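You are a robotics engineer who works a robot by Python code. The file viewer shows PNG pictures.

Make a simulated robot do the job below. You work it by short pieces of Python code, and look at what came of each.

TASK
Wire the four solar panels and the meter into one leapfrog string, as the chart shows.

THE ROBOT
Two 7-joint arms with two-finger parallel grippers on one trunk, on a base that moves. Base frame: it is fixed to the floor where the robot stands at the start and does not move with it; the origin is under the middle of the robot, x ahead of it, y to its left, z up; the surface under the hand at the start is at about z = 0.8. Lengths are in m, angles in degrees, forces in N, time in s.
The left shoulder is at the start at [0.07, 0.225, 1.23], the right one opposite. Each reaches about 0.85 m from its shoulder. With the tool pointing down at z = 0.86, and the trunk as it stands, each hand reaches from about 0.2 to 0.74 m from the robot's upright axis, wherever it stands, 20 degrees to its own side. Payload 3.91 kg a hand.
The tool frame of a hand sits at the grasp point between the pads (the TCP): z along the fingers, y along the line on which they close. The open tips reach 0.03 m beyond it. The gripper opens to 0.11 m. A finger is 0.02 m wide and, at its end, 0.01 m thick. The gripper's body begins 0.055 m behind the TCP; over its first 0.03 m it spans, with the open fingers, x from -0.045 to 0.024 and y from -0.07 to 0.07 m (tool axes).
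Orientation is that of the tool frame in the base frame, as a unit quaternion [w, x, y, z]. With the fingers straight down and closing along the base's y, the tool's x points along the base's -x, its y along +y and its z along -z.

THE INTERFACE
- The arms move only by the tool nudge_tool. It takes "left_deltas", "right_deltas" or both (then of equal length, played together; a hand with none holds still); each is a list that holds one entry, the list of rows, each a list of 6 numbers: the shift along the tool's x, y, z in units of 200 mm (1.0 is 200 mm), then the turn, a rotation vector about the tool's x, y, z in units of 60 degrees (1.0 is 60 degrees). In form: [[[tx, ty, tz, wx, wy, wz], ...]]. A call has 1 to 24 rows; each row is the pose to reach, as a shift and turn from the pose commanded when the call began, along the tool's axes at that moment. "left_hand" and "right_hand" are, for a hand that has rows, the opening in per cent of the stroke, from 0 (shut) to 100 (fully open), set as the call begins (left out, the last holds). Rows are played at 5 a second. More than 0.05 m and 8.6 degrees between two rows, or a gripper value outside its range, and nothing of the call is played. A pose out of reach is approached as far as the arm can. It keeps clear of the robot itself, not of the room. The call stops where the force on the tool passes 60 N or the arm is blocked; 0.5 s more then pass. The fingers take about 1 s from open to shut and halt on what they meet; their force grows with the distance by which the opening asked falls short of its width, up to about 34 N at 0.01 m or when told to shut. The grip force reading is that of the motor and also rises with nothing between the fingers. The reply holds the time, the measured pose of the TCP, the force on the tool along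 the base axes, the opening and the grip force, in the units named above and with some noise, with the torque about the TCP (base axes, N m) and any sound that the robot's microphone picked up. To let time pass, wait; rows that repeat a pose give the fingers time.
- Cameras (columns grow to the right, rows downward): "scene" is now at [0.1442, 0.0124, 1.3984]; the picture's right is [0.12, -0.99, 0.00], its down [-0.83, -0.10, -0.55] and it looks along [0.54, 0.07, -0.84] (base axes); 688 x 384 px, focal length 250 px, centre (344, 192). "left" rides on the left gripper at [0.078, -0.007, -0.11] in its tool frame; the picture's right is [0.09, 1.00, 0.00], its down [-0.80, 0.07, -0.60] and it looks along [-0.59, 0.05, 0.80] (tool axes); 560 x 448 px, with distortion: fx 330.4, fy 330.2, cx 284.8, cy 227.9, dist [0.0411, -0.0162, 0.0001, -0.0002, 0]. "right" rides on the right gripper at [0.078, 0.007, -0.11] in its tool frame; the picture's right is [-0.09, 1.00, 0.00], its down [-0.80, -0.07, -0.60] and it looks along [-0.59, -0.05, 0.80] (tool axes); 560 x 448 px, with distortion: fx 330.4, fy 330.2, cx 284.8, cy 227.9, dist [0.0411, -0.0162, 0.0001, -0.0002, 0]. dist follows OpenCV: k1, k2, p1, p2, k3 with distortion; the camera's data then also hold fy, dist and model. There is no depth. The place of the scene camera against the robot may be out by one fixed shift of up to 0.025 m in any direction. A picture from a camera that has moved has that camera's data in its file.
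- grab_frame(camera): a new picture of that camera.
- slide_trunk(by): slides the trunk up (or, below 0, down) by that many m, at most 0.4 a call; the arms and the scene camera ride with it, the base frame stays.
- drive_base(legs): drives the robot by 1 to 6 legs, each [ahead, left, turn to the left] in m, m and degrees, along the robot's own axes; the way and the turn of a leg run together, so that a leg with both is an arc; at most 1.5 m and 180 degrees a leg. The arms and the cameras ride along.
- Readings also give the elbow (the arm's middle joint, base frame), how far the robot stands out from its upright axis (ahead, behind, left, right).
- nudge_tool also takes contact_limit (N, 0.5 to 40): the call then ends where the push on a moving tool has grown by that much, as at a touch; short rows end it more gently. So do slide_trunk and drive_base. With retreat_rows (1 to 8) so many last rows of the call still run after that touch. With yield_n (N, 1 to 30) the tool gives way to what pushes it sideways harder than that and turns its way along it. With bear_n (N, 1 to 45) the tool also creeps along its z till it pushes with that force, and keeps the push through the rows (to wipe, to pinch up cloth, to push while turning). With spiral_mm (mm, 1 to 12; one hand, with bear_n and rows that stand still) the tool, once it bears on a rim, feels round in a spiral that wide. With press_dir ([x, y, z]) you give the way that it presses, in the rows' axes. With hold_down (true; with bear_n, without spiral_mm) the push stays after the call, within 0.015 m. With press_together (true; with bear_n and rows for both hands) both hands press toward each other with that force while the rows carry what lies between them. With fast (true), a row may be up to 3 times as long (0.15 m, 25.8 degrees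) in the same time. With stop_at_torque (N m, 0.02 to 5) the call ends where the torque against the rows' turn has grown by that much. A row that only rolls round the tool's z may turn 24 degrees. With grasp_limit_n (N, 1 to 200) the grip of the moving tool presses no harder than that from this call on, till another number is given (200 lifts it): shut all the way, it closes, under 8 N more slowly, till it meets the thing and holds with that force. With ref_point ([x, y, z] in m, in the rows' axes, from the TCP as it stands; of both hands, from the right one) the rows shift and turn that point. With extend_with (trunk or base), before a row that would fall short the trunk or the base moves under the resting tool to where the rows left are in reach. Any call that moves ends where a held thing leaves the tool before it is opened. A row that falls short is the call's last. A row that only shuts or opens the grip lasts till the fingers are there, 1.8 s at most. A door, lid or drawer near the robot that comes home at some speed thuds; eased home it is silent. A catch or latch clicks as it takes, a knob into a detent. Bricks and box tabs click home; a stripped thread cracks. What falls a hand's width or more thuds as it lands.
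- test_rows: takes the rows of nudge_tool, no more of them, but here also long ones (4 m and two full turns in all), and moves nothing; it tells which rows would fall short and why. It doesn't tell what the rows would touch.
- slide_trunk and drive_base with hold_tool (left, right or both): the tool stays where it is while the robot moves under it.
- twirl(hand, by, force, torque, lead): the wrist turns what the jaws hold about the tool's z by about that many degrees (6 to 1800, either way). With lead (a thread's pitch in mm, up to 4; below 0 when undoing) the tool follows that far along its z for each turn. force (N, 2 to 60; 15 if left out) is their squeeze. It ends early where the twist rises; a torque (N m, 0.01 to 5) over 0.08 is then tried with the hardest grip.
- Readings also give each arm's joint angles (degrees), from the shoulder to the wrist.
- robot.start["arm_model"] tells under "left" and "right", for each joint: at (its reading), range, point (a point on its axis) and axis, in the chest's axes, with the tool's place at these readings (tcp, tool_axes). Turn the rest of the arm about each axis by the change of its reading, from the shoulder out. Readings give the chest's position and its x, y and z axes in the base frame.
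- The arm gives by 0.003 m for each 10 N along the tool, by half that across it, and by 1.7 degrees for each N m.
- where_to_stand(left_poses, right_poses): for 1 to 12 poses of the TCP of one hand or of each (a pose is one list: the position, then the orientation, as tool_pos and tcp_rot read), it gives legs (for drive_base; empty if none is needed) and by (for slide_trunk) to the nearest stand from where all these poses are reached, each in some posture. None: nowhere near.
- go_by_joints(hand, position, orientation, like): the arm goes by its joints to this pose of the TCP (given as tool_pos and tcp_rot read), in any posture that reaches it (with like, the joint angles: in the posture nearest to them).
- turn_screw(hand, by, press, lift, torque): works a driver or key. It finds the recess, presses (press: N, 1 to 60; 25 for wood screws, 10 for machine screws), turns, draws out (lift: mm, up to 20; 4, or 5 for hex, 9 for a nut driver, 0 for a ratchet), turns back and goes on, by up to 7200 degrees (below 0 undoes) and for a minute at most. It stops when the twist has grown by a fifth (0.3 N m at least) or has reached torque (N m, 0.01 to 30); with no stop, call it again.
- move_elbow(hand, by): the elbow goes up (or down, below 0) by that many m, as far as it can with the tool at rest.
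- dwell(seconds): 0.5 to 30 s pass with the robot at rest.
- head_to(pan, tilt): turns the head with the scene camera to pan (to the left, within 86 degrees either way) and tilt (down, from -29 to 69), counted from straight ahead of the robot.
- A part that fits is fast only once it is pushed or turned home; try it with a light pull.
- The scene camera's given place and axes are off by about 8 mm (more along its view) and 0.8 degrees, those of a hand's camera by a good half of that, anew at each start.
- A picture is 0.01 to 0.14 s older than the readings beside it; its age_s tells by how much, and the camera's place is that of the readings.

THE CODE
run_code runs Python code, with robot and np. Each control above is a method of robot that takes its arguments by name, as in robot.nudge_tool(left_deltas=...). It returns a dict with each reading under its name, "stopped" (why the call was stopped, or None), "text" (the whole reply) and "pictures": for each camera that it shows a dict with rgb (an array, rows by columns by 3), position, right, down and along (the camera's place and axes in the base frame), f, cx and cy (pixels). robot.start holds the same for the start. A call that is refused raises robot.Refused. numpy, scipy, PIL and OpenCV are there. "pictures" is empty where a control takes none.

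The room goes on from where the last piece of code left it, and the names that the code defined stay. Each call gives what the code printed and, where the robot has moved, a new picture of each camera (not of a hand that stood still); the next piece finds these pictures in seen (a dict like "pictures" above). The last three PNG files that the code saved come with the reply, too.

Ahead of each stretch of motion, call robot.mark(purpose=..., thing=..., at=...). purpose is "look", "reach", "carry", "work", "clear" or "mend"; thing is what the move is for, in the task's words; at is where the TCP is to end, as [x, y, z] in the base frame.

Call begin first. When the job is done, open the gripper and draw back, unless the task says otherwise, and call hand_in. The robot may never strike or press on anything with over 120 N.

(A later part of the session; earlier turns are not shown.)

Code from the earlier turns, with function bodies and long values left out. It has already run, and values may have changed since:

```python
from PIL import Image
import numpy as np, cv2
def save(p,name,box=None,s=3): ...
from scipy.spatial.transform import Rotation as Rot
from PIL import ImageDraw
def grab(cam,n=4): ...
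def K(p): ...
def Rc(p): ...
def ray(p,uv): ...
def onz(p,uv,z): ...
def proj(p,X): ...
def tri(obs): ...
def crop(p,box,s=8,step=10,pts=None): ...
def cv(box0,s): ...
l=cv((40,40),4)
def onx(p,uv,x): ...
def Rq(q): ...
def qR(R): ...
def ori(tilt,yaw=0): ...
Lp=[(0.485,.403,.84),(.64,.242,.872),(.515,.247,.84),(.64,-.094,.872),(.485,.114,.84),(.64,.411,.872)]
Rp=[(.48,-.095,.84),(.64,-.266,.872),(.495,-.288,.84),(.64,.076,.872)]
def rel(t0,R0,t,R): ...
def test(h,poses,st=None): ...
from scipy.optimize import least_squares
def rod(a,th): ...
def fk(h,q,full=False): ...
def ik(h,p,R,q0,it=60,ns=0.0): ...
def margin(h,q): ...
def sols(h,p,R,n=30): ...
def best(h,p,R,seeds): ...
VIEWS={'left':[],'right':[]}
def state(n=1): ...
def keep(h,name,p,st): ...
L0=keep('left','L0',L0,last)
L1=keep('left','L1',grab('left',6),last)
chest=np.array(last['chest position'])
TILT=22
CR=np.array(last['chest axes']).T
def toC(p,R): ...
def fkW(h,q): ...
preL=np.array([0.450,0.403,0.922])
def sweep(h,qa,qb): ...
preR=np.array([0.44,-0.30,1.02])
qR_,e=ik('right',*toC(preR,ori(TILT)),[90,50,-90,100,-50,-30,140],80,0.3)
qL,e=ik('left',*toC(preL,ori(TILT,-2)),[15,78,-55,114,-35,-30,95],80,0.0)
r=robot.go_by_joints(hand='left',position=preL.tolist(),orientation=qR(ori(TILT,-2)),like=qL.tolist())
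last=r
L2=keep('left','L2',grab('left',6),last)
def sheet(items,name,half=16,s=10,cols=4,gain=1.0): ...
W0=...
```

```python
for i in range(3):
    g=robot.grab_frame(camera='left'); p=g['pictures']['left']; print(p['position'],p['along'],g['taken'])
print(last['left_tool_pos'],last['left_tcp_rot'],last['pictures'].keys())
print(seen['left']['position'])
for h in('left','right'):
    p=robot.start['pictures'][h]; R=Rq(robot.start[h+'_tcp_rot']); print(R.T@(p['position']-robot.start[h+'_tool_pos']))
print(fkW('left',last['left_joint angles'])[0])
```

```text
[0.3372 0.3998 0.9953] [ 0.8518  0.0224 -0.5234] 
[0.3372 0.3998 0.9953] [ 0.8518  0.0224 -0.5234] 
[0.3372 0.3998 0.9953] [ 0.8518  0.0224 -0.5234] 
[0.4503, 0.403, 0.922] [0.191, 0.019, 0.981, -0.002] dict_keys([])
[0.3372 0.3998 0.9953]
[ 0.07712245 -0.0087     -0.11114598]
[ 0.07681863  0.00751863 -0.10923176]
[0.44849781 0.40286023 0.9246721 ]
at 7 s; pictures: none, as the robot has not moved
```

```python
V={p['name']:p for h in VIEWS for p in VIEWS[h]}
HAND=lambda n:'left' if n[0]=='L' else 'right'
MOUNT={}
for h in VIEWS:
    MOUNT[h]=(np.array([0.077,-0.0075,-0.1104]) if h=='left' else np.array([0.077,0.007,-0.1098]),Rot.from_matrix([Rq(p['q']).T@Rc(p) for p in VIEWS[h]]).mean().as_matrix())
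CAL={'left':np.zeros(6),'right':np.zeros(6)}
def cam(p,c=None,h=None):
    h=h or HAND(p['name']); c=CAL[h] if c is None else c
    R=Rc(p); q=dict(p); q['position']=p['position']+R@c[:3]; R2=R@Rot.from_rotvec(c[3:],degrees=True).as_matrix()
    q['right'],q['down'],q['along']=R2.T; return q
def toolof(p):
    h=HAND(p['name']); R=Rc(p)@MOUNT[h][1].T; return p['position']-R@MOUNT[h][0],R
OBS={'Ms':{'L0':(330.3,219.3),'L1':(330.5,179.2),'L2':(287.2,267.3)},
'MscrR':{'L0':(273.8,227.9),'L1':(275.8,191),'L2':(216.5,256)},
'AscrL':{'L0':(247.4,226.4),'L1':(250.8,189.3),'L2':(180.3,254.8)},
'kboot':{'L0':(349,81.7),'L1':(348.2,39.3),'L2':(295.5,89.6)},
'rboot':{'L0':(225,94.6),'L1':(230.3,52.5),'L2':(58.5,113.2)}}
FING=[('L0',1,-1,(168.3,163.2)),('L0',-1,-1,(173.2,198.5)),('L0',1,1,(410.5,180.6)),('L0',-1,1,(398.9,214.5)),
('R0',1,-1,(165.8,173.7)),('R0',-1,-1,(177.7,208.8)),('R0',1,1,(424.2,153.2)),('R0',-1,1,(417.3,192.3))]
def BA(verbose=True):
    global PTS,GEO,VC
    names=[k for k in OBS if len(OBS[k])>1]; vs=sorted({v for k in names for v in OBS[k]})
    X0=[tri([(cam(V[v]),uv) for v,uv in OBS[k].items()])[0] for k in names]
    def unpack(x): return {'left':x[:6],'right':x[6:12]},x[12:15],x[15:15+3*len(names)].reshape(-1,3),x[15+3*len(names):].reshape(-1,6)
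    def res(x,rep=False):
        C,g,X,dv=unpack(x); r=[]
        cs={v:cam(V[v],C[HAND(v)]+dv[i]) for i,v in enumerate(vs)}
        for k,Xk in zip(names,X):
            e=[proj(cs[v],Xk)-uv for v,uv in OBS[k].items()]; r+=list(np.ravel(e)/0.4)
            if rep: print(k,Xk.round(4),dict(zip(OBS[k],np.linalg.norm(e,axis=1).round(1).tolist())))
        for v,sx,sy,uv in FING:
            p=V[v];t,R=toolof(p); e=proj(cam(p,C[HAND(v)]),t+R@[sx*g[0],sy*(p['gap']/2+g[2]),g[1]])-uv; r+=list(e/0.6)
            if rep: print('fing',v,e.round(1),end='; ')
        for h in C: r+=list(C[h]/[.003,.003,.008,.4,.4,.4])
        r+=list((g-[.0095,.0297,0.0002])/[.0005,.0005,.0003]); r+=list((dv/[.0004,.0004,.0004,.05,.05,.05]).ravel())
        return np.array(r)
    x0=np.r_[CAL['left'],CAL['right'],.0095,.0297,0,np.ravel(X0),np.zeros(6*len(vs))]
    sc_=np.r_[[.001]*3,[.1]*3,[.001]*3,[.1]*3,[.001]*(3+3*len(names)),([.001]*3+[.1]*3)*len(vs)]
    s=least_squares(res,x0,x_scale=sc_,loss='soft_l1'); C,GEO,X,dv=unpack(s.x); CAL.update(C); PTS=dict(zip(names,X))
    if verbose: res(s.x,True); print()
    print({h:np.r_[C[h][:3]*1000,C[h][3:]].round(2) for h in C},GEO.round(4),round(s.cost,1))
BA()
crop(dict(L2,rgb=(255*(L2['rgb']/255.)**(1/1.5)).astype(np.uint8)),(260,80,325,155),14,5).save('a.png')
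crop(L2,(45,100,115,175),14,5).save('b.png')
```

```text
Ms [0.6683 0.4106 0.8395] {'L0': 0.1, 'L1': 0.1, 'L2': 0.0}
MscrR [0.7182 0.3224 0.8048] {'L0': 0.2, 'L1': 0.1, 'L2': 0.1}
AscrL [0.7186 0.2768 0.8048] {'L0': 0.2, 'L1': 0.1, 'L2': 0.1}
kboot [0.471  0.4057 0.8064] {'L0': 0.2, 'L1': 0.2, 'L2': 0.0}
rboot [0.5005 0.2438 0.8066] {'L0': 0.3, 'L1': 0.2, 'L2': 0.0}
fing L0 [-0.  -0.3]; fing L0 [0.1 0.2]; fing L0 [0.  0.3]; fing L0 [-0.1 -0.3]; fing R0 [-0.1 -0.2]; fing R0 [0.1 0.3]; fing R0 [-0.   0.1]; fing R0 [-0.  -0.2]; 
{'left': array([-1.81, -3.52,  1.92, -0.18,  0.05,  0.37]), 'right': array([-3.47, -0.65, 10.21,  0.01, -0.15, -0.17])} [0.0093 0.0296 0.0003] 5.4
at 7 s; pictures: a.png, b.png
```

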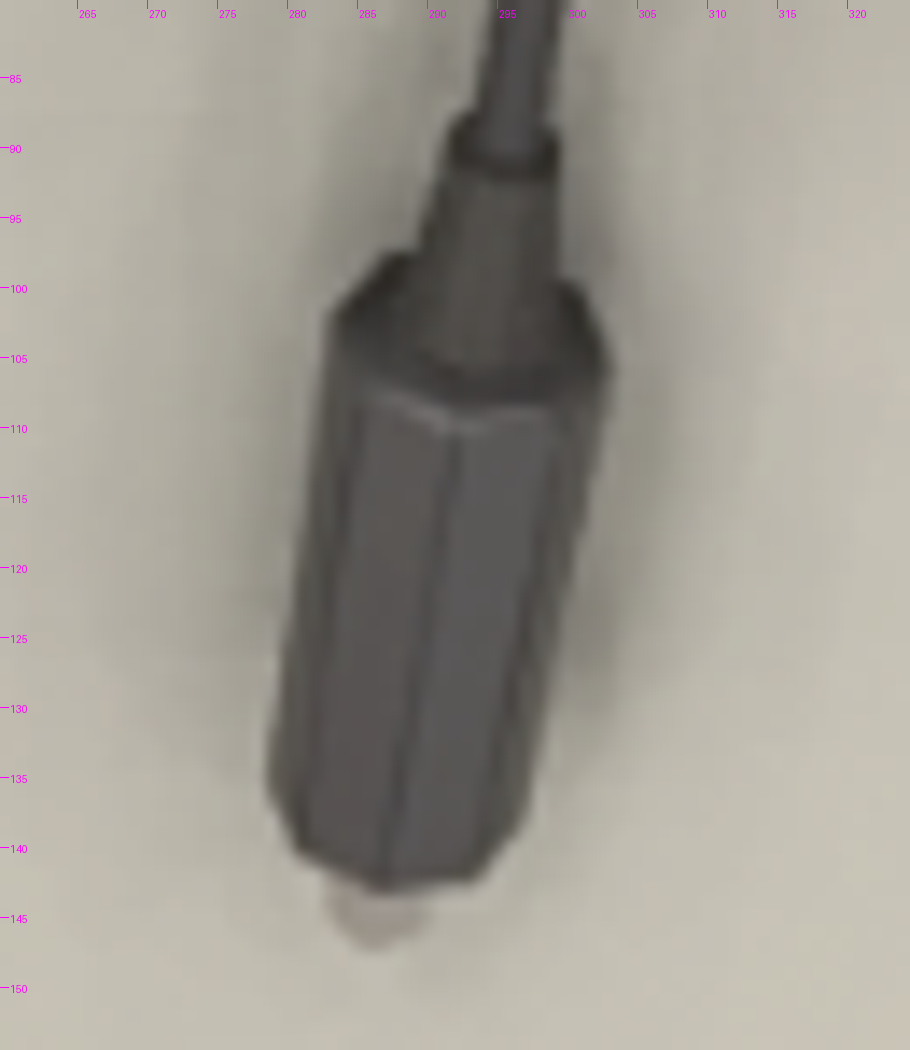

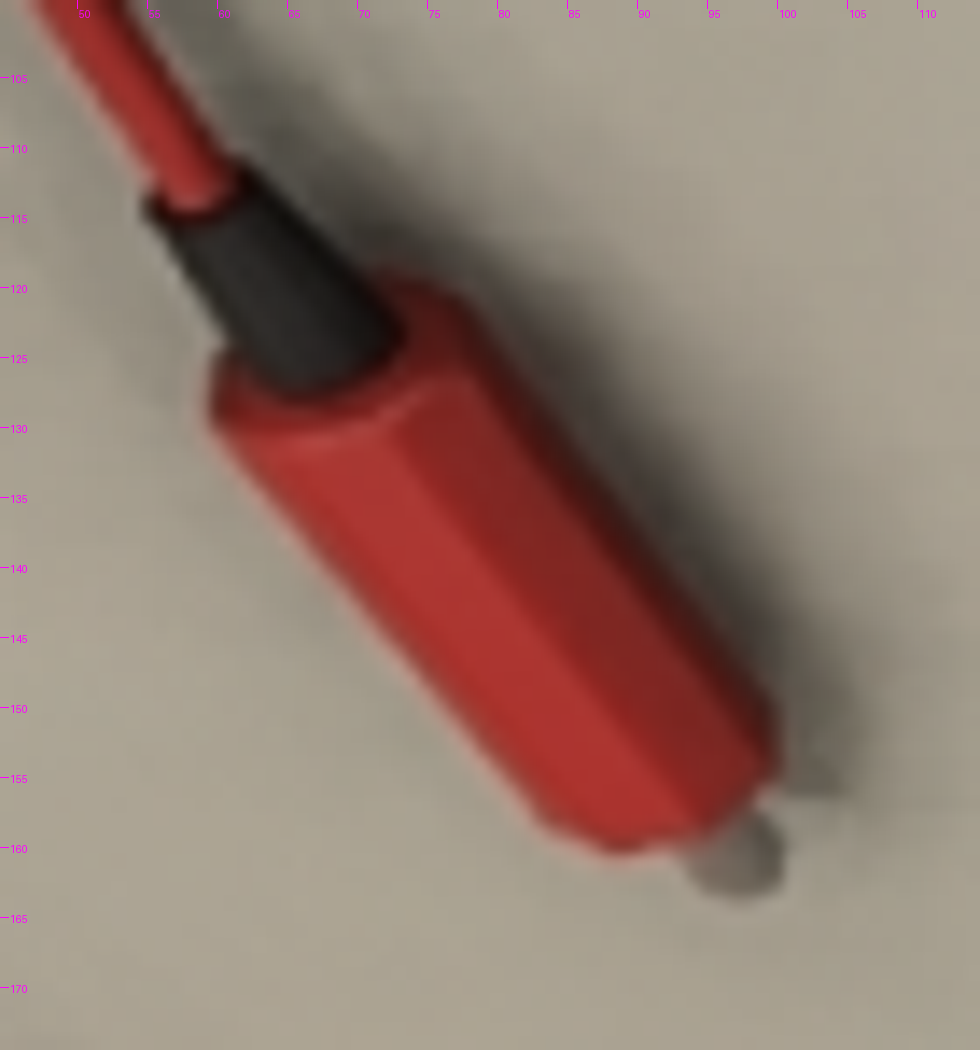

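```python
ZA=0.8065
c2=cam(L2)
for n,uv in dict(boot=(295.5,89.6),bb=(292.8,103.7),bf=(287.7,136.8),tipc=(286.3,143.8),rboot=(58.5,113.2),rbb=(68.7,124.7),rbf=(91,154.3),rtip=(97,160.3)).items(): print(n,onz(c2,uv,ZA).round(4))
def plugpts(c,ax,up=np.array([0,0,1.]),r=.0066):
    # c: centre of body, ax: unit axis
    ax=np.array(ax)/np.linalg.norm(ax); s=np.cross(up,ax); s/=np.linalg.norm(s); u=np.cross(ax,s); pts=[]
    for d,rr_ in ((-.015,r),(.015,r),(-.025,.0027),(.0225,.0024)):
        pts+=[c+d*ax+rr_*(np.cos(a)*s+np.sin(a)*u) for a in np.linspace(0,2*np.pi,12,endpoint=False)]
    return np.array(pts)
kb,kf=onz(c2,(292.8,103.7),ZA),onz(c2,(287.7,136.8),ZA)
kc=(kb+kf)/2; kax=onz(c2,(286.3,143.8),ZA)-onz(c2,(295.5,89.6),ZA); kax/=np.linalg.norm(kax); kyaw=np.degrees(np.arctan2(kax[1],kax[0])); print(kc,kyaw)
crop(dict(L2,rgb=(255*(L2['rgb']/255.)**(1/1.5)).astype(np.uint8)),(260,80,325,155),12,5,proj(c2,plugpts(kc,kax))).save('a.png')
print(toolof(L2)[0],last['left_tool_pos'])
```

```text
boot [0.4712 0.4058 0.8065]
bb [0.4818 0.4048 0.8065]
bf [0.5108 0.4028 0.8065]
tipc [0.5178 0.4021 0.8065]
rboot [0.5008 0.2438 0.8065]
rbb [0.5107 0.2456 0.8065]
rbf [0.5403 0.2477 0.8065]
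rtip [0.5471 0.2494 0.8065]
[0.49627823 0.4038075  0.8065    ] -4.525563851134743
[0.45020933 0.40343077 0.92188938] [0.4503, 0.403, 0.922]
at 7 s; pictures: a.png
```

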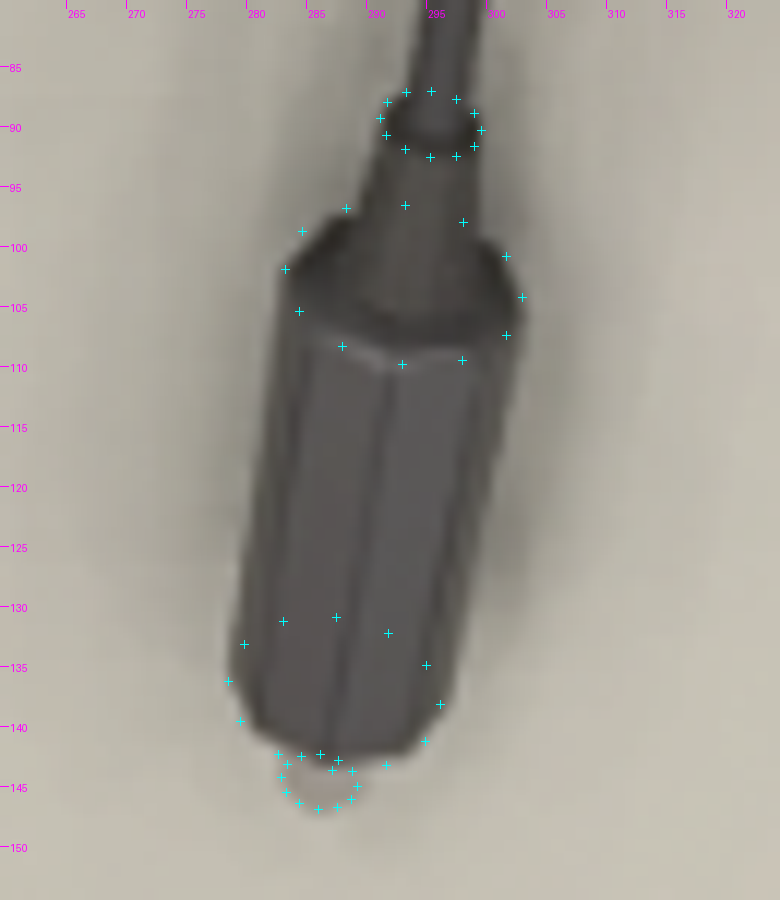

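```python
from scipy.spatial.transform import Slerp
from scipy.interpolate import CubicSpline
cnt={'left':3,'right':2}
def look(h,n=6):
    global cnt
    nm=h[0].upper()+str(cnt[h]); cnt[h]+=1
    p=keep(h,nm,grab(h,n),last); V[nm]=p; return p
def here(h):
    p=robot.grab_frame(camera=h)['pictures'][h]; p=dict(p,name=h[0].upper()); return toolof(p)
def path(t0,R0,way,Rend,step=0.035,rot_by=1.0,nmin=3):
    # smooth curve from t0 steered by the control points in way (B-spline), eased in and out
    from scipy.interpolate import BSpline
    C=np.array([t0]+[np.array(w,float) for w in way]); k=min(3,len(C)-1)
    kn=np.r_[[0]*k,np.linspace(0,1,len(C)-k+1),[1]*k]; u=np.linspace(0,1,400); Pp=BSpline(kn,C,k)(u)
    s=np.r_[0,np.cumsum(np.linalg.norm(np.diff(Pp,axis=0),axis=1))]; L=s[-1]
    ang=np.degrees(Rot.from_matrix(R0.T@Rend).magnitude())
    n=int(min(24,max(nmin,np.ceil(L*1.5/step),np.ceil(ang*1.5/rot_by/6))))
    sl=Slerp([0,1],Rot.from_matrix([R0,Rend])); out=[]
    for i in range(1,n+1):
        x=i/n; e=3*x*x-2*x**3
        out.append((np.array([np.interp(e*L,s,Pp[:,j]) for j in range(3)]),sl(min(1,e/rot_by)).as_matrix()))
    return out
def rows(t0,R0,poses): return [[[float(x) for x in rel(t0,R0,t,R)] for t,R in poses]]
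def brief(r,h):
    print('t',r['t'],'stopped',r['stopped'],'|',h,r[h+'_tool_pos'],'F',r[h+'_contact_force'],'T',r[h+'_torque'],'gap',r[h+'_finger_gap'],'grip',r[h+'_gripper_force'],'q',r[h+'_joint angles'])
    ex=[x for x in r['text'].split('\n') if not x.startswith(('left_','right_','t:','trunk','robot x','stands','chest','head'))]
    if ex: print(ex)
def go(h,way,Rend,hand=None,step=0.035,rot_by=1.0,dry=False,nmin=3,**kw):
    global last
    t0,R0=here(h); ps=path(t0,R0,way,Rend,step,rot_by,nmin); d={h+'_deltas':rows(t0,R0,ps)}
    tr=robot.test_rows(**d)
    if dry or 'short' in tr['text']:
        print('TEST',len(ps),tr['text']); return None
    if hand is not None: d[h+'_hand']=hand
    last=robot.nudge_tool(**d,**kw); brief(last,h)
    t,R=here(h); print('  err mm',((t-ps[-1][0])*1000).round(1),'deg',Rot.from_matrix(R@Rend.T).as_rotvec(degrees=True).round(2)); return last
def grasp_pose(c,yaw,zt=0.8000):
    R=ori(TILT,yaw); T=np.array([c[0],c[1],zt+0.0010+0.0037]); return T-0.03*R[:,2],R
tg,Rg=grasp_pose(kc,kyaw); print(tg)
robot.mark(purpose="reach", thing="the meter's black plug", at=tg.tolist())
go('left',[tg+[-0.004,0,0.035],tg],Rg,hand=28,step=0.025,rot_by=0.7)
L3=look('left'); crop(L3,(200,100,380,290),5,10,proj(cam(L3),plugpts(kc,kax))).save('a.png')
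```

```text
[0.48507507 0.40469424 0.83251552]
t 9.0 stopped None | left [0.4843, 0.4043, 0.8328] F [0.4, -0.2, 0.3] T [0.0, -0.03, -0.01] gap 0.031 grip 0.1 q [16.7, 76.0, -48.3, 99.2, -37.9, -19.4, 90.5]
["left joints allow a turn about the tool's z of: [270.0, -180.0]"]
  err mm [-0.3 -0.3 -0.9] deg [-0.23  0.07  0.2 ]
at 9 s; pictures: scene, left, a.png
```

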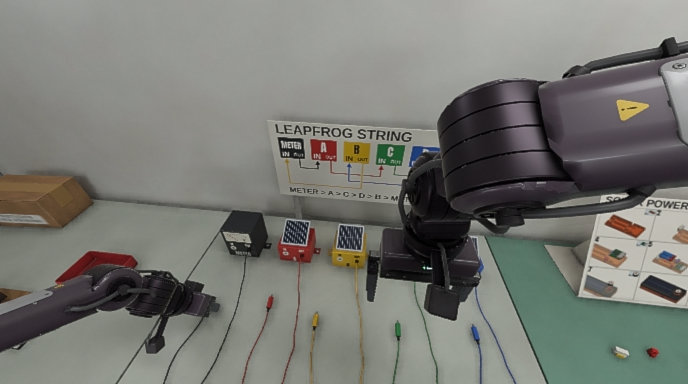

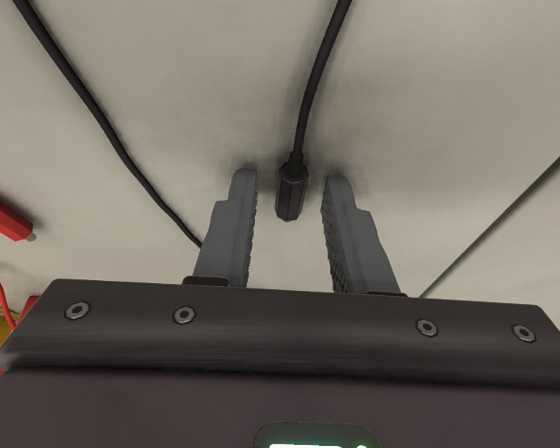

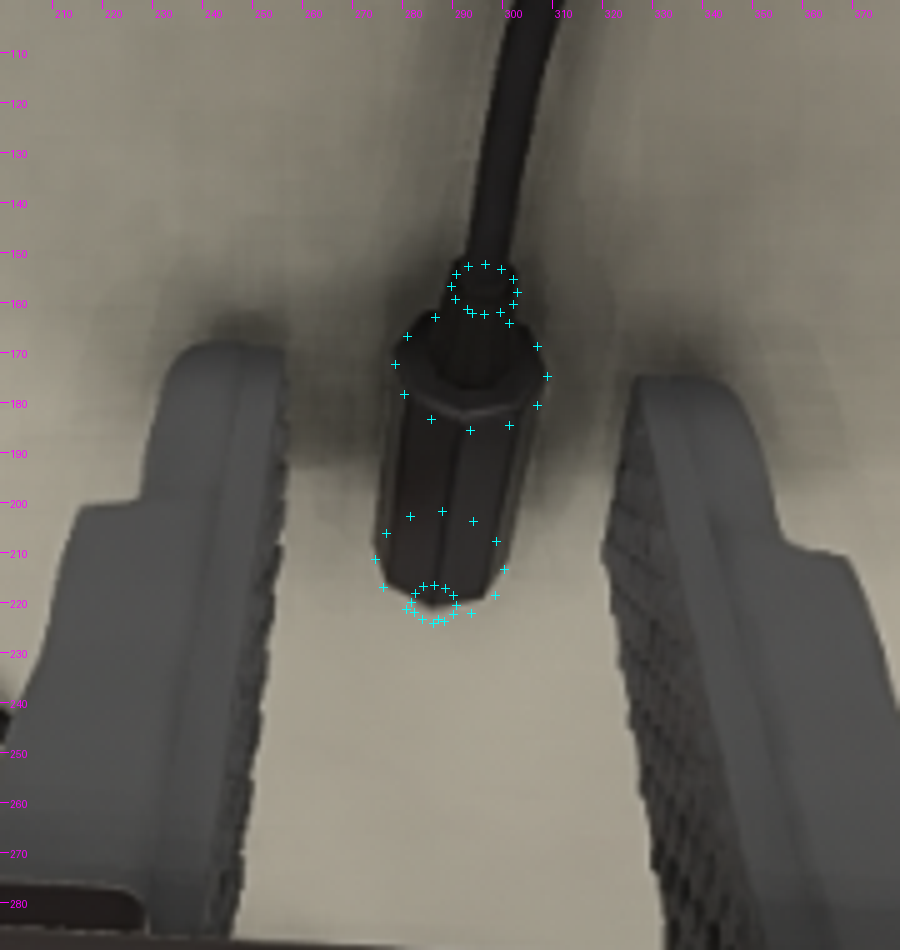

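```python
def grip(h,val,n=1,**kw):
    global last
    last=robot.nudge_tool(**{h+'_deltas':[[[0.]*6]*n],h+'_hand':val},**kw); brief(last,h); return last
def gam(p,g=1.6): return dict(p,rgb=(255*(p['rgb']/255.)**(1/g)).astype(np.uint8))
grip('left',0)
L4=look('left')
a=crop(gam(L3,2),(255,140,335,235),9,5); b=crop(gam(L4,2),(255,140,335,235),9,5)
im=Image.new('RGB',(1440,855)); im.paste(a,(0,0)); im.paste(b,(720,0)); im.save('a.png')
print(toolof(L3)[0],toolof(L4)[0])
```

```text
t 9.8 stopped None | left [0.4843, 0.404, 0.8325] F [1.2, 0.4, -0.5] T [0.02, 0.01, 0.02] gap 0.0123 grip 34.4 q [16.7, 75.9, -48.3, 99.1, -38.0, -19.4, 90.5]
["left joints allow a turn about the tool's z of: [270.0, -180.0]"]
[0.48480077 0.40439082 0.83164463] [0.48481495 0.40401314 0.83131468]
at 10 s; pictures: scene, left, a.png
```

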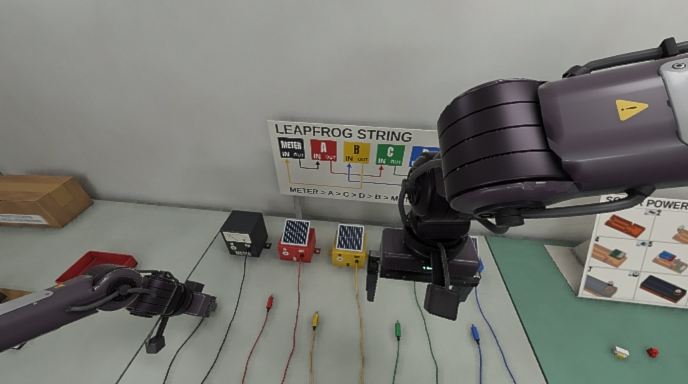

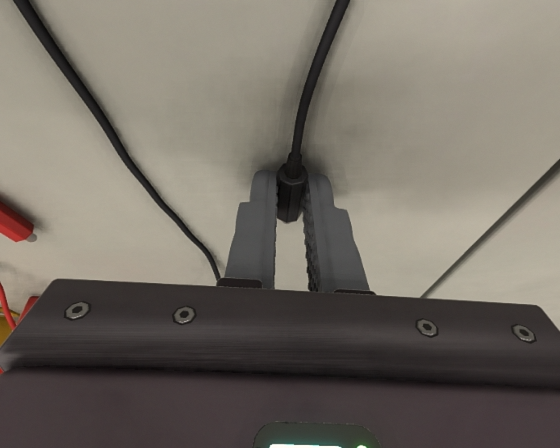

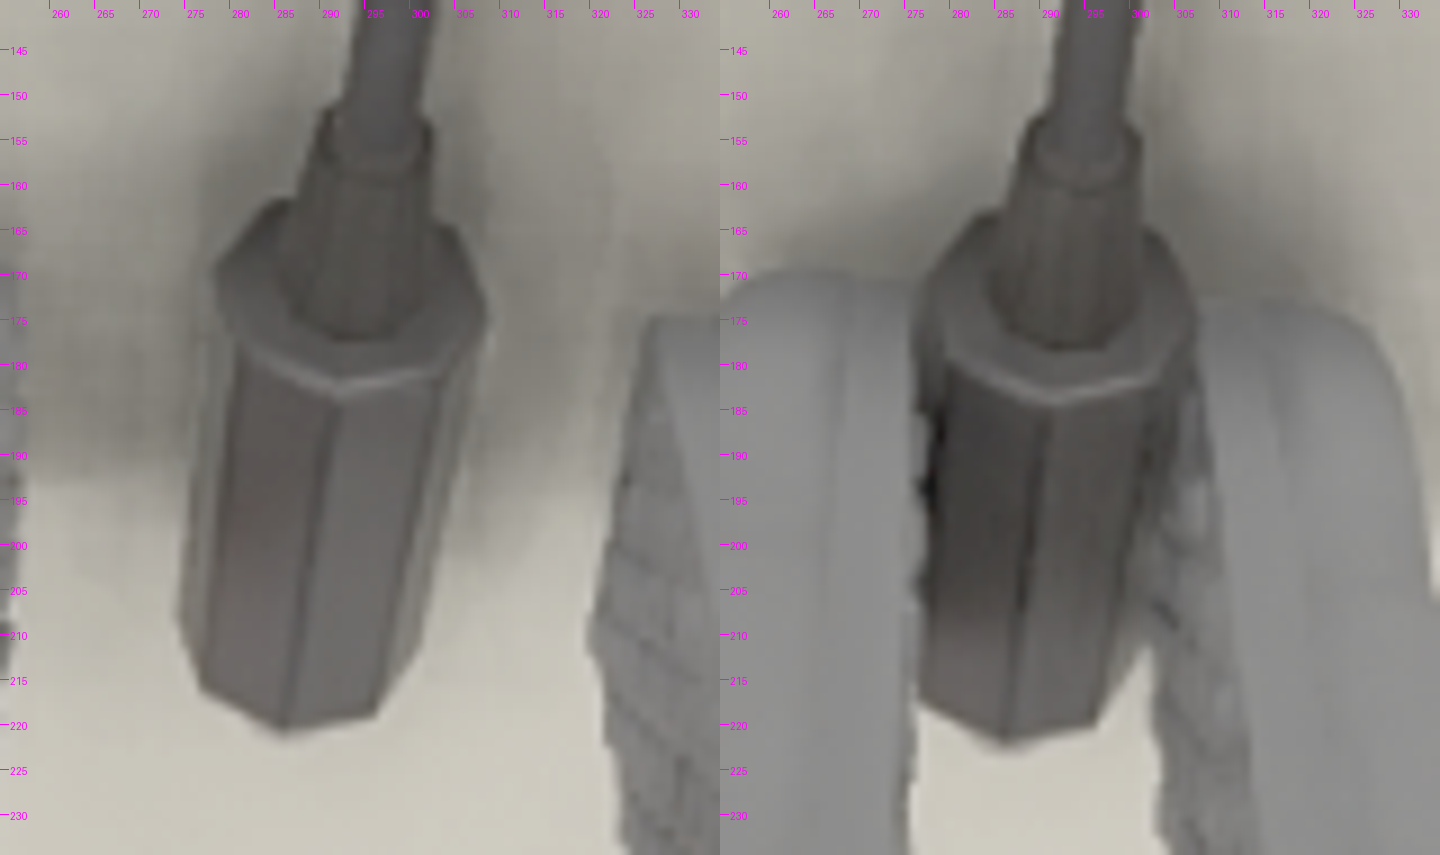

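```python
OBS['kboot']['L3']=(296.1,155.1)
OBS['kvb']={'L2':(292.0,109.6),'L3':(292.0,182.9)}
OBS['kvf']={'L2':(286.9,143.3),'L3':(286.0,221.2)}
FING+=[('L3',1,1,(326.7,174.8)),('L3',-1,1,(319.8,210.5))]
BA()
# the same with poses taken from the tool readings
Vc=dict(V)
def fromtool(p):
    h=HAND(p['name']); q=dict(p); t,R=toolof(p); q['position']=p['t']+R@MOUNT[h][0]; return q
V={k:fromtool(p) for k,p in Vc.items()}; cal0={h:CAL[h].copy() for h in CAL}
BA()
V=Vc; CAL.update(cal0); BA(False)
for k,p in V.items(): print(k,((toolof(p)[0]-p['t'])*1000).round(1))
```

```text
Ms [0.6682 0.4106 0.8391] {'L0': 0.1, 'L1': 0.1, 'L2': 0.0}
MscrR [0.7182 0.3223 0.8043] {'L0': 0.2, 'L1': 0.1, 'L2': 0.1}
AscrL [0.7185 0.2766 0.8044] {'L0': 0.2, 'L1': 0.1, 'L2': 0.1}
kboot [0.4708 0.4056 0.806 ] {'L0': 0.2, 'L1': 0.2, 'L2': 0.1, 'L3': 0.1}
rboot [0.5002 0.2436 0.8064] {'L0': 0.3, 'L1': 0.2, 'L2': 0.0}
kvb [0.4819 0.4043 0.8113] {'L2': 0.2, 'L3': 0.1}
kvf [0.5109 0.4021 0.8122] {'L2': 0.2, 'L3': 0.1}
fing L0 [-0.  -0.3]; fing L0 [0.1 0.4]; fing L0 [0.1 0.4]; fing L0 [-0.1 -0.1]; fing R0 [-0.1 -0.3]; fing R0 [0.1 0.4]; fing R0 [-0.   0.1]; fing R0 [-0.1 -0.1]; fing L3 [-0.5  0.1]; fing L3 [ 0.3 -1.4]; 
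{'left': array([-1.81, -3.42,  1.68, -0.13,  0.04,  0.35]), 'right': array([-3.5 , -0.66,  9.92, -0.01, -0.14, -0.16])} [0.0094 0.0295 0.0004] 8.2
Ms [0.6668 0.4102 0.8399] {'L0': 0.1, 'L1': 0.1, 'L2': 0.1}
MscrR [0.7165 0.3221 0.8053] {'L0': 0.2, 'L1': 0.1, 'L2': 0.1}
AscrL [0.7169 0.2766 0.8055] {'L0': 0.1, 'L1': 0.1, 'L2': 0.0}
kboot [0.4701 0.4054 0.8073] {'L0': 0.2, 'L1': 0.1, 'L2': 0.1, 'L3': 0.1}
rboot [0.4993 0.244  0.8076] {'L0': 0.3, 'L1': 0.2, 'L2': 0.1}
kvb [0.481  0.4041 0.8128] {'L2': 0.2, 'L3': 0.1}
kvf [0.5096 0.4018 0.8138] {'L2': 0.2, 'L3': 0.1}
fing L0 [-0.  -0.3]; fing L0 [0.1 0.3]; fing L0 [0.1 0.4]; fing L0 [-0.1 -0. ]; fing R0 [-0.1 -0.3]; fing R0 [0.1 0.4]; fing R0 [-0.   0.1]; fing R0 [-0.1 -0.1]; fing L3 [-0.6  0.1]; fing L3 [ 0.3 -1.4]; 
{'left': array([-1.36, -3.31,  1.69, -0.09, -0.1 ,  0.32]), 'right': array([-3.5 , -0.66,  9.92, -0.01, -0.14, -0.16])} [0.0094 0.0296 0.0004] 8.0
{'left': array([-1.81, -3.42,  1.68, -0.13,  0.04,  0.35]), 'right': array([-3.5 , -0.66,  9.92, -0.01, -0.14, -0.16])} [0.0094 0.0295 0.0004] 8.2
L0 [ 0.  -1.1  0.8]
L1 [ 0.3 -1.3  0.5]
L2 [-0.1  0.4 -0.1]
R0 [ 0.2  0.4 -0.5]
R1 [-0.1 -0.8 -0.1]
L3 [ 0.5  0.1 -1.2]
L4 [ 0.5  0.  -1.2]
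at 10 s; pictures: none, as the robot has not moved
```

```python
OBS['As']={'L0':(223.0,212.25),'L1':(227.5,172.8)}
def blob(p,uv,half=9):
    u,v=int(round(uv[0])),int(round(uv[1])); a=p['rgb'][v-half:v+half+1,u-half:u+half+1].astype(float).min(2)
    w=np.clip((a-np.median(a))/(a.max()-np.median(a)),0,1); w[w<.25]=0
    yy,xx=np.mgrid[-half:half+1,-half:half+1]; return u+(w*xx).sum()/w.sum(),v+(w*yy).sum()/w.sum()
SA=onx(cam(L0),(223.0,212.25),0.6682); print(SA,proj(cam(L1),SA)); del OBS['As']
c4=cam(L4); t4,R4=toolof(L4)
zv=0.8118-0.0008  # top edge height as seen from this pose
vb,vf=onz(c4,(291.0,184.2),zv),onz(c4,(286.2,222.3),zv); print(vb,vf,np.linalg.norm(vf-vb))
pc=(vb+vf)/2-[0,0,.0063]; pax=(vf-vb)/np.linalg.norm(vf-vb)
HOLD={'left':(R4.T@(pc-t4),R4.T@pax)}; print(HOLD)
def plug_at(h,sock,stand):
    # tool pose with the plug along +x and its pin tip 'stand' in front of the socket
    c,a=HOLD[h]; R=ori(TILT); rv,_=Rot.align_vectors([[1,0,0]],[R@a]); R=rv.as_matrix()@R
    return np.array(sock)-[stand+0.0235,0,0]-R@c,R
te,Re=plug_at('left',SA,0.015); print(te,Rot.from_matrix(Re@ori(TILT).T).as_rotvec(degrees=True))
robot.mark(purpose="carry", thing="the meter's black plug to IN of panel A", at=te.tolist())
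go('left',[(0.487,0.404,0.89),(0.57,0.39,0.91),(0.59,0.25,0.895),te-[0.02,0,0],te],Re,step=0.03)
L5=look('left'); crop(gam(L5,1.3),(235,140,345,295),7,10,proj(cam(L5),SA)).save('a.png')
```

```text
[0.6682     0.23996104 0.83827336] [227.18740917 171.1458338 ]
[0.48254176 0.40349692 0.811     ] [0.5129885 0.4016599 0.811    ] 0.030502108325059153
{'left': (array([-0.00216335, -0.00031871,  0.02955208]), array([-0.92787372,  0.0152232 ,  0.37258369]))}
[0.61668692 0.24047834 0.864891  ] [ 0.          0.1222757  -0.87225959]
t 13.1 stopped None | left [0.6175, 0.2392, 0.8666] F [1.1, -0.2, -0.5] T [0.01, 0.01, 0.0] gap 0.0123 grip 34.0 q [41.6, 42.0, -51.0, 82.9, -60.6, -40.8, 100.2]
["left joints allow a turn about the tool's z of: [320.0, -210.0]"]
  err mm [-0.7 -1.2  2.2] deg [-0.13 -0.04 -0.41]
at 13 s; pictures: scene, left, a.png
```

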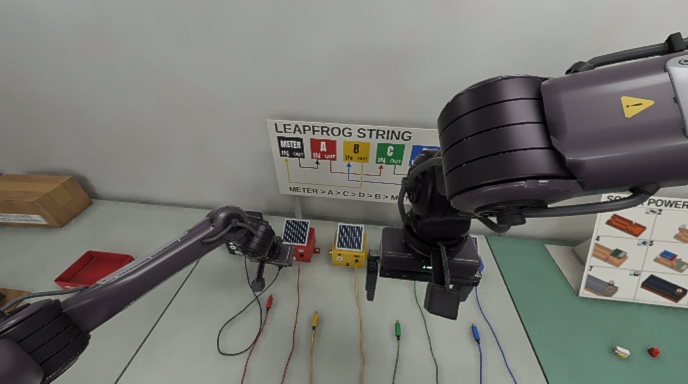

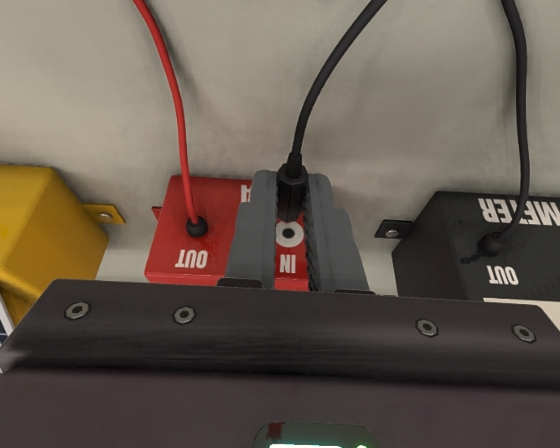

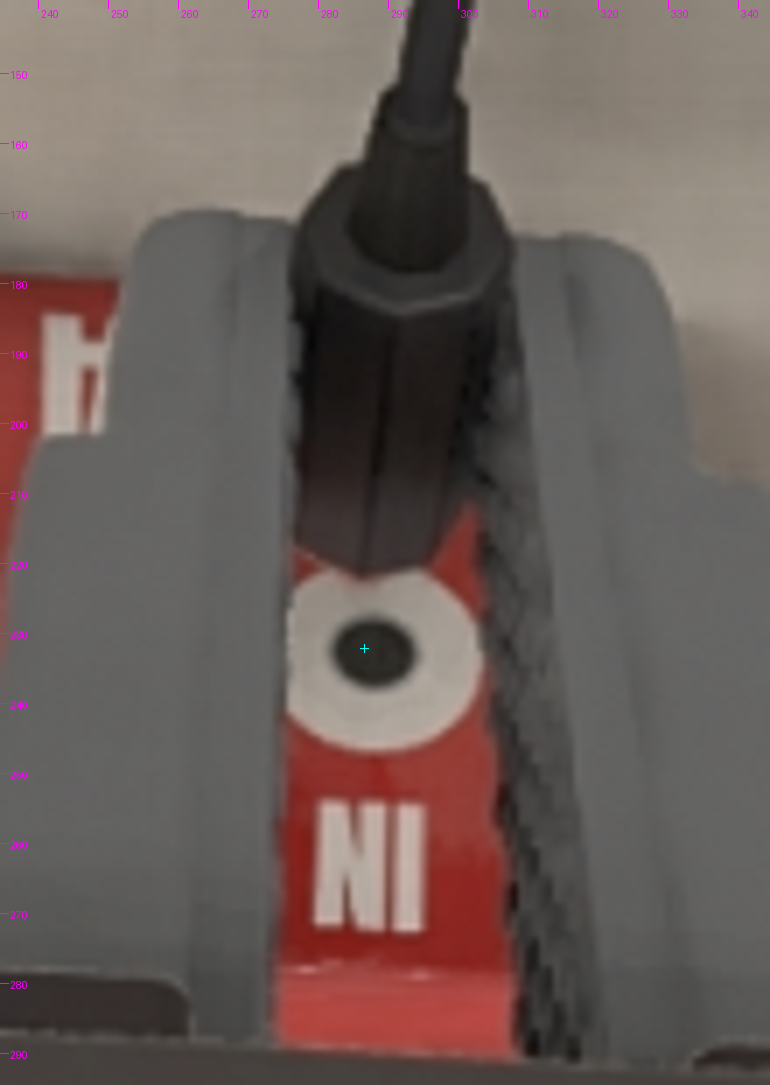

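```python
from scipy.ndimage import map_coordinates
def ringfit(p,uv0,x_face=0.6682,h=None,rads=(0.0034,0.009)):
    # edge points of the white ring (inner and outer), returns fitted centre pixel and radii on the face plane
    c=cam(p); g=p['rgb'].astype(float).min(2); X=onx(c,uv0,x_face); out={}
    for it in range(2):
        E=[[],[]]
        for a in np.linspace(0,2*np.pi,72,endpoint=False):
            d=np.array([0,np.cos(a),np.sin(a)]); rs=np.linspace(0,0.0125,126); uv=proj(c,X+rs[:,None]*d); f=map_coordinates(g,[uv[:,1],uv[:,0]],order=1)
            w=np.median(f[52:70]); lo=f[:12].mean(); o=np.median(f[108:])
            if w-lo<45: continue
            i=np.argmax(f>(w+lo)/2)
            if 15<i<55: E[0].append(X+d*np.interp((w+lo)/2,f[i-1:i+1],rs[i-1:i+1]))
            if w-o>45:
                j=65+np.argmax(f[65:]<(w+o)/2)
                if j>66: E[1].append(X+d*np.interp(-(w+o)/2,-f[j-1:j+1],rs[j-1:j+1]))
        E=[np.array(e)[:,1:] if len(e) else np.zeros((0,2)) for e in E]
        fun=lambda x:np.r_[np.linalg.norm(E[0]-x[:2],axis=1)-x[2],np.linalg.norm(E[1]-x[:2],axis=1)-x[3]]*1000
        s=least_squares(fun,np.r_[X[1:],rads],x_scale=1e-3,loss='cauchy',f_scale=0.08); X=np.r_[x_face,s.x[:2]]
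    return proj(c,X),X,s.x[2:],[len(e) for e in E]
for nm,p,uv in (('Ms',L2,(287.2,267.3)),('Ms',L0,(330.3,219.3)),('As',L0,(223,212.25)),('As',L1,(227.3,172)),('As',L5,(287.9,232.8))):
    print(nm,p['name'],ringfit(p,uv))
sheet([(L1,(227.3,172),'As'),(L5,proj(cam(L5),PTS['MscrR']),'scr'),(L5,(287.9,232.8),'As'),(L5,(197,228),'grom')],'a.png',14,12,4,1.3)
```

```text
Ms L2 (array([287.3179997 , 267.43554277]), array([0.6682    , 0.41089582, 0.83966613]), array([0.00337321, 0.00905574]), [72, 72])
Ms L0 (array([330.38381692, 219.40034696]), array([0.6682    , 0.4106224 , 0.83788819]), array([0.00331403, 0.00900305]), [72, 72])
As L0 (array([222.99236493, 212.17372936]), array([0.6682    , 0.23991843, 0.83806281]), array([0.00318782, 0.00903709]), [72, 72])
As L1 (array([227.6168059 , 171.72851589]), array([0.6682    , 0.24091544, 0.84019232]), array([0.0031001 , 0.00881825]), [72, 72])
As L5 (array([287.97713573, 232.82324613]), array([0.6682    , 0.24077159, 0.83872292]), array([0.00347589, 0.00905693]), [72, 58])
at 13 s; pictures: a.png
```

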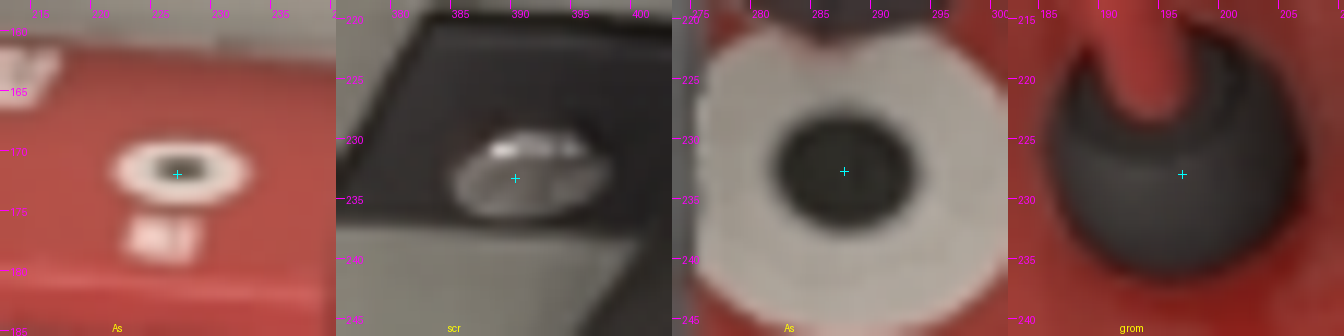

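```python
def plugnow(h,p):
    t,R=toolof(p); c,a=HOLD[h]; return t+R@c,R@a
def insert(h,p,S,over=0.003,limit=14,dry=False):
    global last
    t0,R0=toolof(p); c,a=plugnow(h,p); tip=c+0.0235*a
    print('tip to socket mm',((S-tip)*1000).round(1),'axis',a.round(3))
    rv,_=Rot.align_vectors([[1,0,0]],[a]); R1=rv.as_matrix()@R0
    tf=S-[0.0148,0,0]-R1@HOLD[h][0]          # body face on the ring
    dx=tf[0]-t0[0]; xs=[dx-0.018,dx-0.014,dx-0.011]+list(np.arange(dx-0.009,dx+over+1e-6,0.002))
    sl=Slerp([0,1],Rot.from_matrix([R0,R1])); ps=[]
    for i,x in enumerate(xs):
        w=min(1,(i+1)/2); ps.append((np.r_[t0[0]+max(x,0),t0[1:]*(1-w)+tf[1:]*w],sl(w).as_matrix()))
    d={h+'_deltas':rows(t0,R0,ps)}; tr=robot.test_rows(**d)['text']
    if dry or 'short' in tr: print(tr); return tf
    last=robot.nudge_tool(**d,contact_limit=limit); brief(last,h)
    t,R=here(h); print('from seated pose mm',((t-tf)*1000).round(1)); return tf
SA=onx(cam(L5),(287.98,232.82),0.6678)
robot.mark(purpose="work", thing="the meter's black plug into IN of panel A", at=plug_at('left',SA,-0.009)[0].tolist())
tf=insert('left',L5,SA)
L6=look('left'); crop(gam(L6,1.3),(235,140,345,295),7,10,proj(cam(L6),SA)).save('a.png')
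```

```text
tip to socket mm [15.3  2.3 -1.6] axis [ 1.    -0.007  0.001]
t 15.4 stopped None | left [0.6388, 0.2411, 0.8651] F [-11.0, -1.7, 2.2] T [-0.03, 0.19, -0.05] gap 0.0123 grip 34.4 q [44.3, 38.6, -51.3, 75.8, -60.2, -39.8, 97.0]
["left joints allow a turn about the tool's z of: [320.0, -210.0]"]
from seated pose mm [-0.6 -1.  -1.5]
at 15 s; pictures: scene, left, a.png
```

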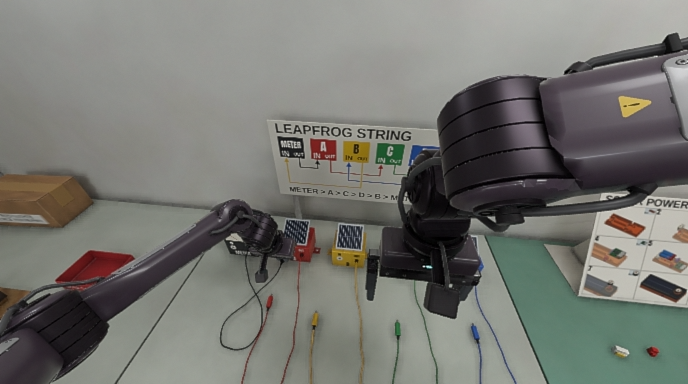

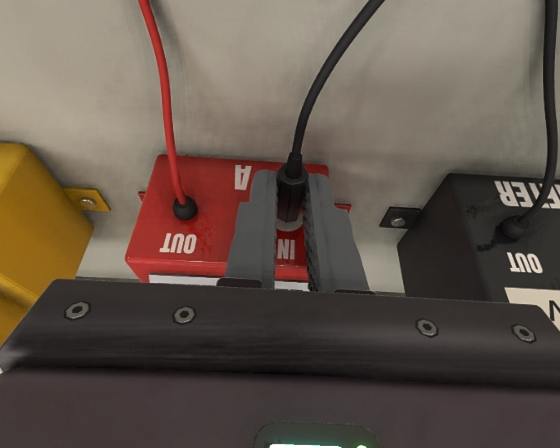

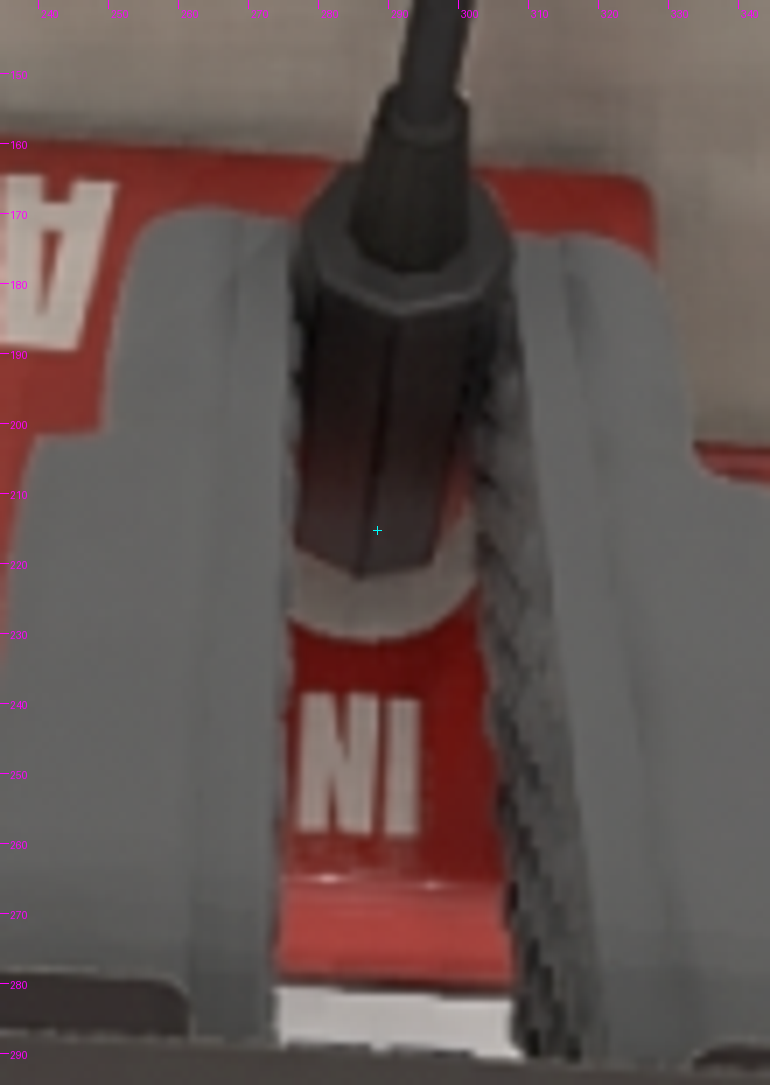

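```python
def press(h,f=22,n=4,**kw):
    global last
    t0,R0=here(h); a=np.array(last[h+'_tool_pos'])
    last=robot.nudge_tool(**{h+'_deltas':[[[0.]*6]*n]},bear_n=f,press_dir=[float(x) for x in R0.T@[1,0,0]],**kw); brief(last,h)
    print('moved mm cam',((here(h)[0]-t0)*1000).round(1),'tool',((np.array(last[h+'_tool_pos'])-a)*1000).round(1))
press('left',22)
L7=look('left')
def pair(ps,box=(255,160,325,270),s=8,name='a.png',g=1.4):
    ims=[crop(gam(p,g),box,s,10) for p in ps]; im=Image.new('RGB',(sum(i.width for i in ims),ims[0].height))
    for i,m in enumerate(ims): im.paste(m,(i*m.width,0))
    im.save(name)
pair([L6,L7])
```

```text
t 16.6 stopped None | left [0.6426, 0.2408, 0.8659] F [-21.1, -2.0, 3.7] T [-0.06, 0.35, 0.01] gap 0.0123 grip 33.6 q [45.4, 37.3, -51.4, 73.3, -60.7, -39.7, 96.2]
["left joints allow a turn about the tool's z of: [320.0, -210.0]", 'heard: snap']
moved mm cam [4.  0.7 1.9] tool [ 3.8 -0.3  0.8]
at 17 s; pictures: scene, left, a.png
```

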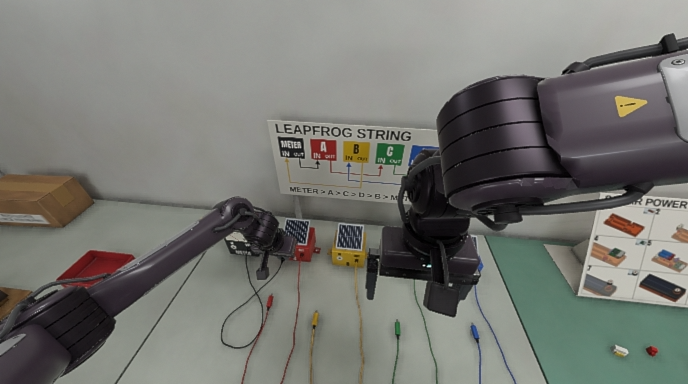

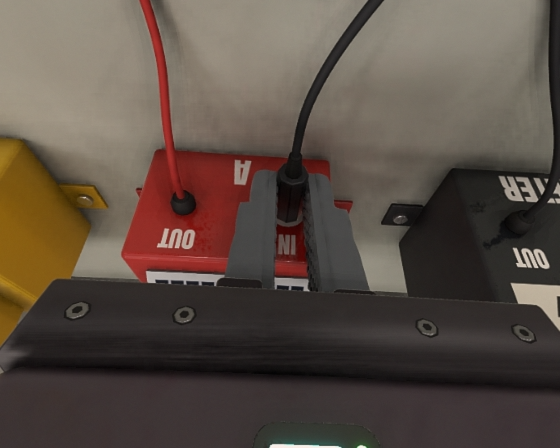

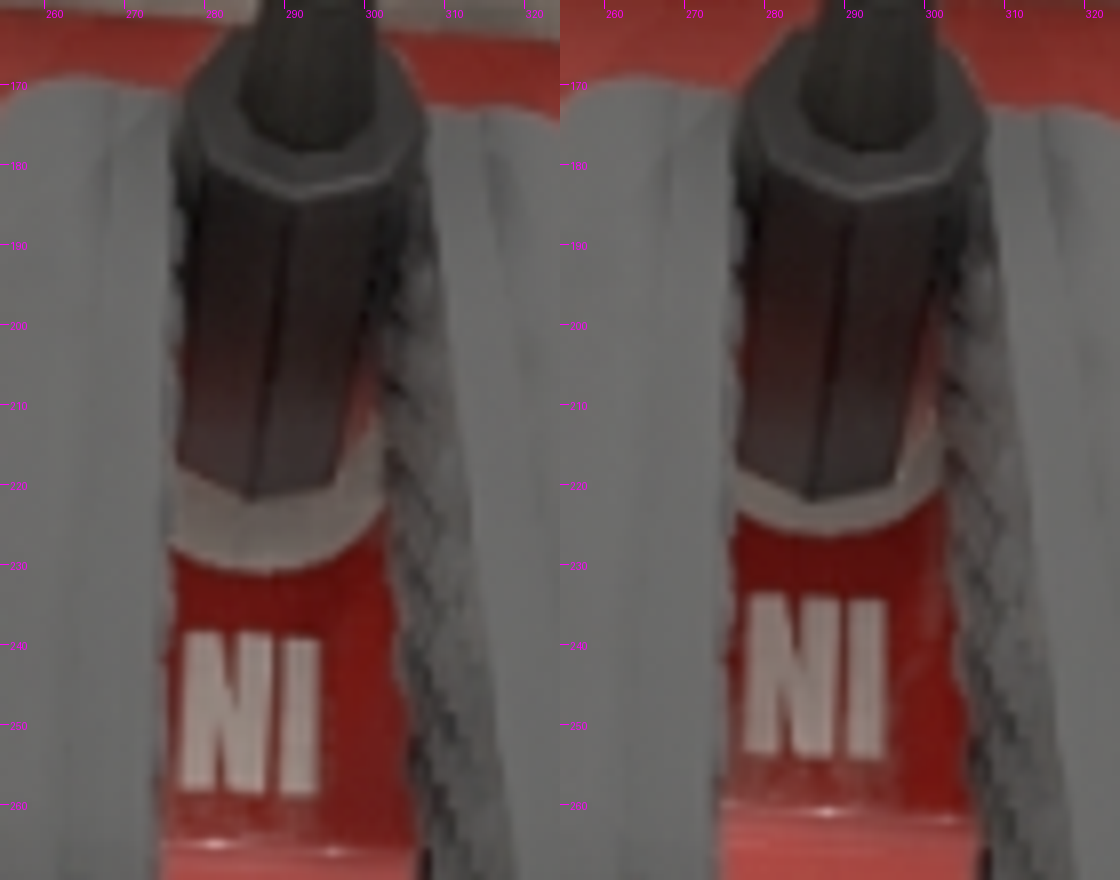

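```python
def tug(h,f=4,n=4):
    global last
    t0,R0=here(h); a=np.array(last[h+'_tool_pos'])
    last=robot.nudge_tool(**{h+'_deltas':[[[0.]*6]*n]},bear_n=f,press_dir=[float(x) for x in R0.T@[-1,0,0]]); brief(last,h)
    print('moved mm cam',((here(h)[0]-t0)*1000).round(1),'tool',((np.array(last[h+'_tool_pos'])-a)*1000).round(1))
tug('left')
L8=look('left'); pair([L7,L8])
S3=grab('scene',4); crop(S3,(190,220,380,384),6).save('b.png')
```

```text
t 17.9 stopped None | left [0.6401, 0.2414, 0.8642] F [7.9, -1.6, -3.7] T [-0.06, -0.1, -0.04] gap 0.0123 grip 33.7 q [43.3, 39.5, -50.9, 77.7, -59.0, -40.5, 97.4]
["left joints allow a turn about the tool's z of: [320.0, -210.0]"]
moved mm cam [-3.9  0.6 -1.9] tool [-2.5  0.6 -1.7]
at 18 s; pictures: scene, left, a.png, b.png
```

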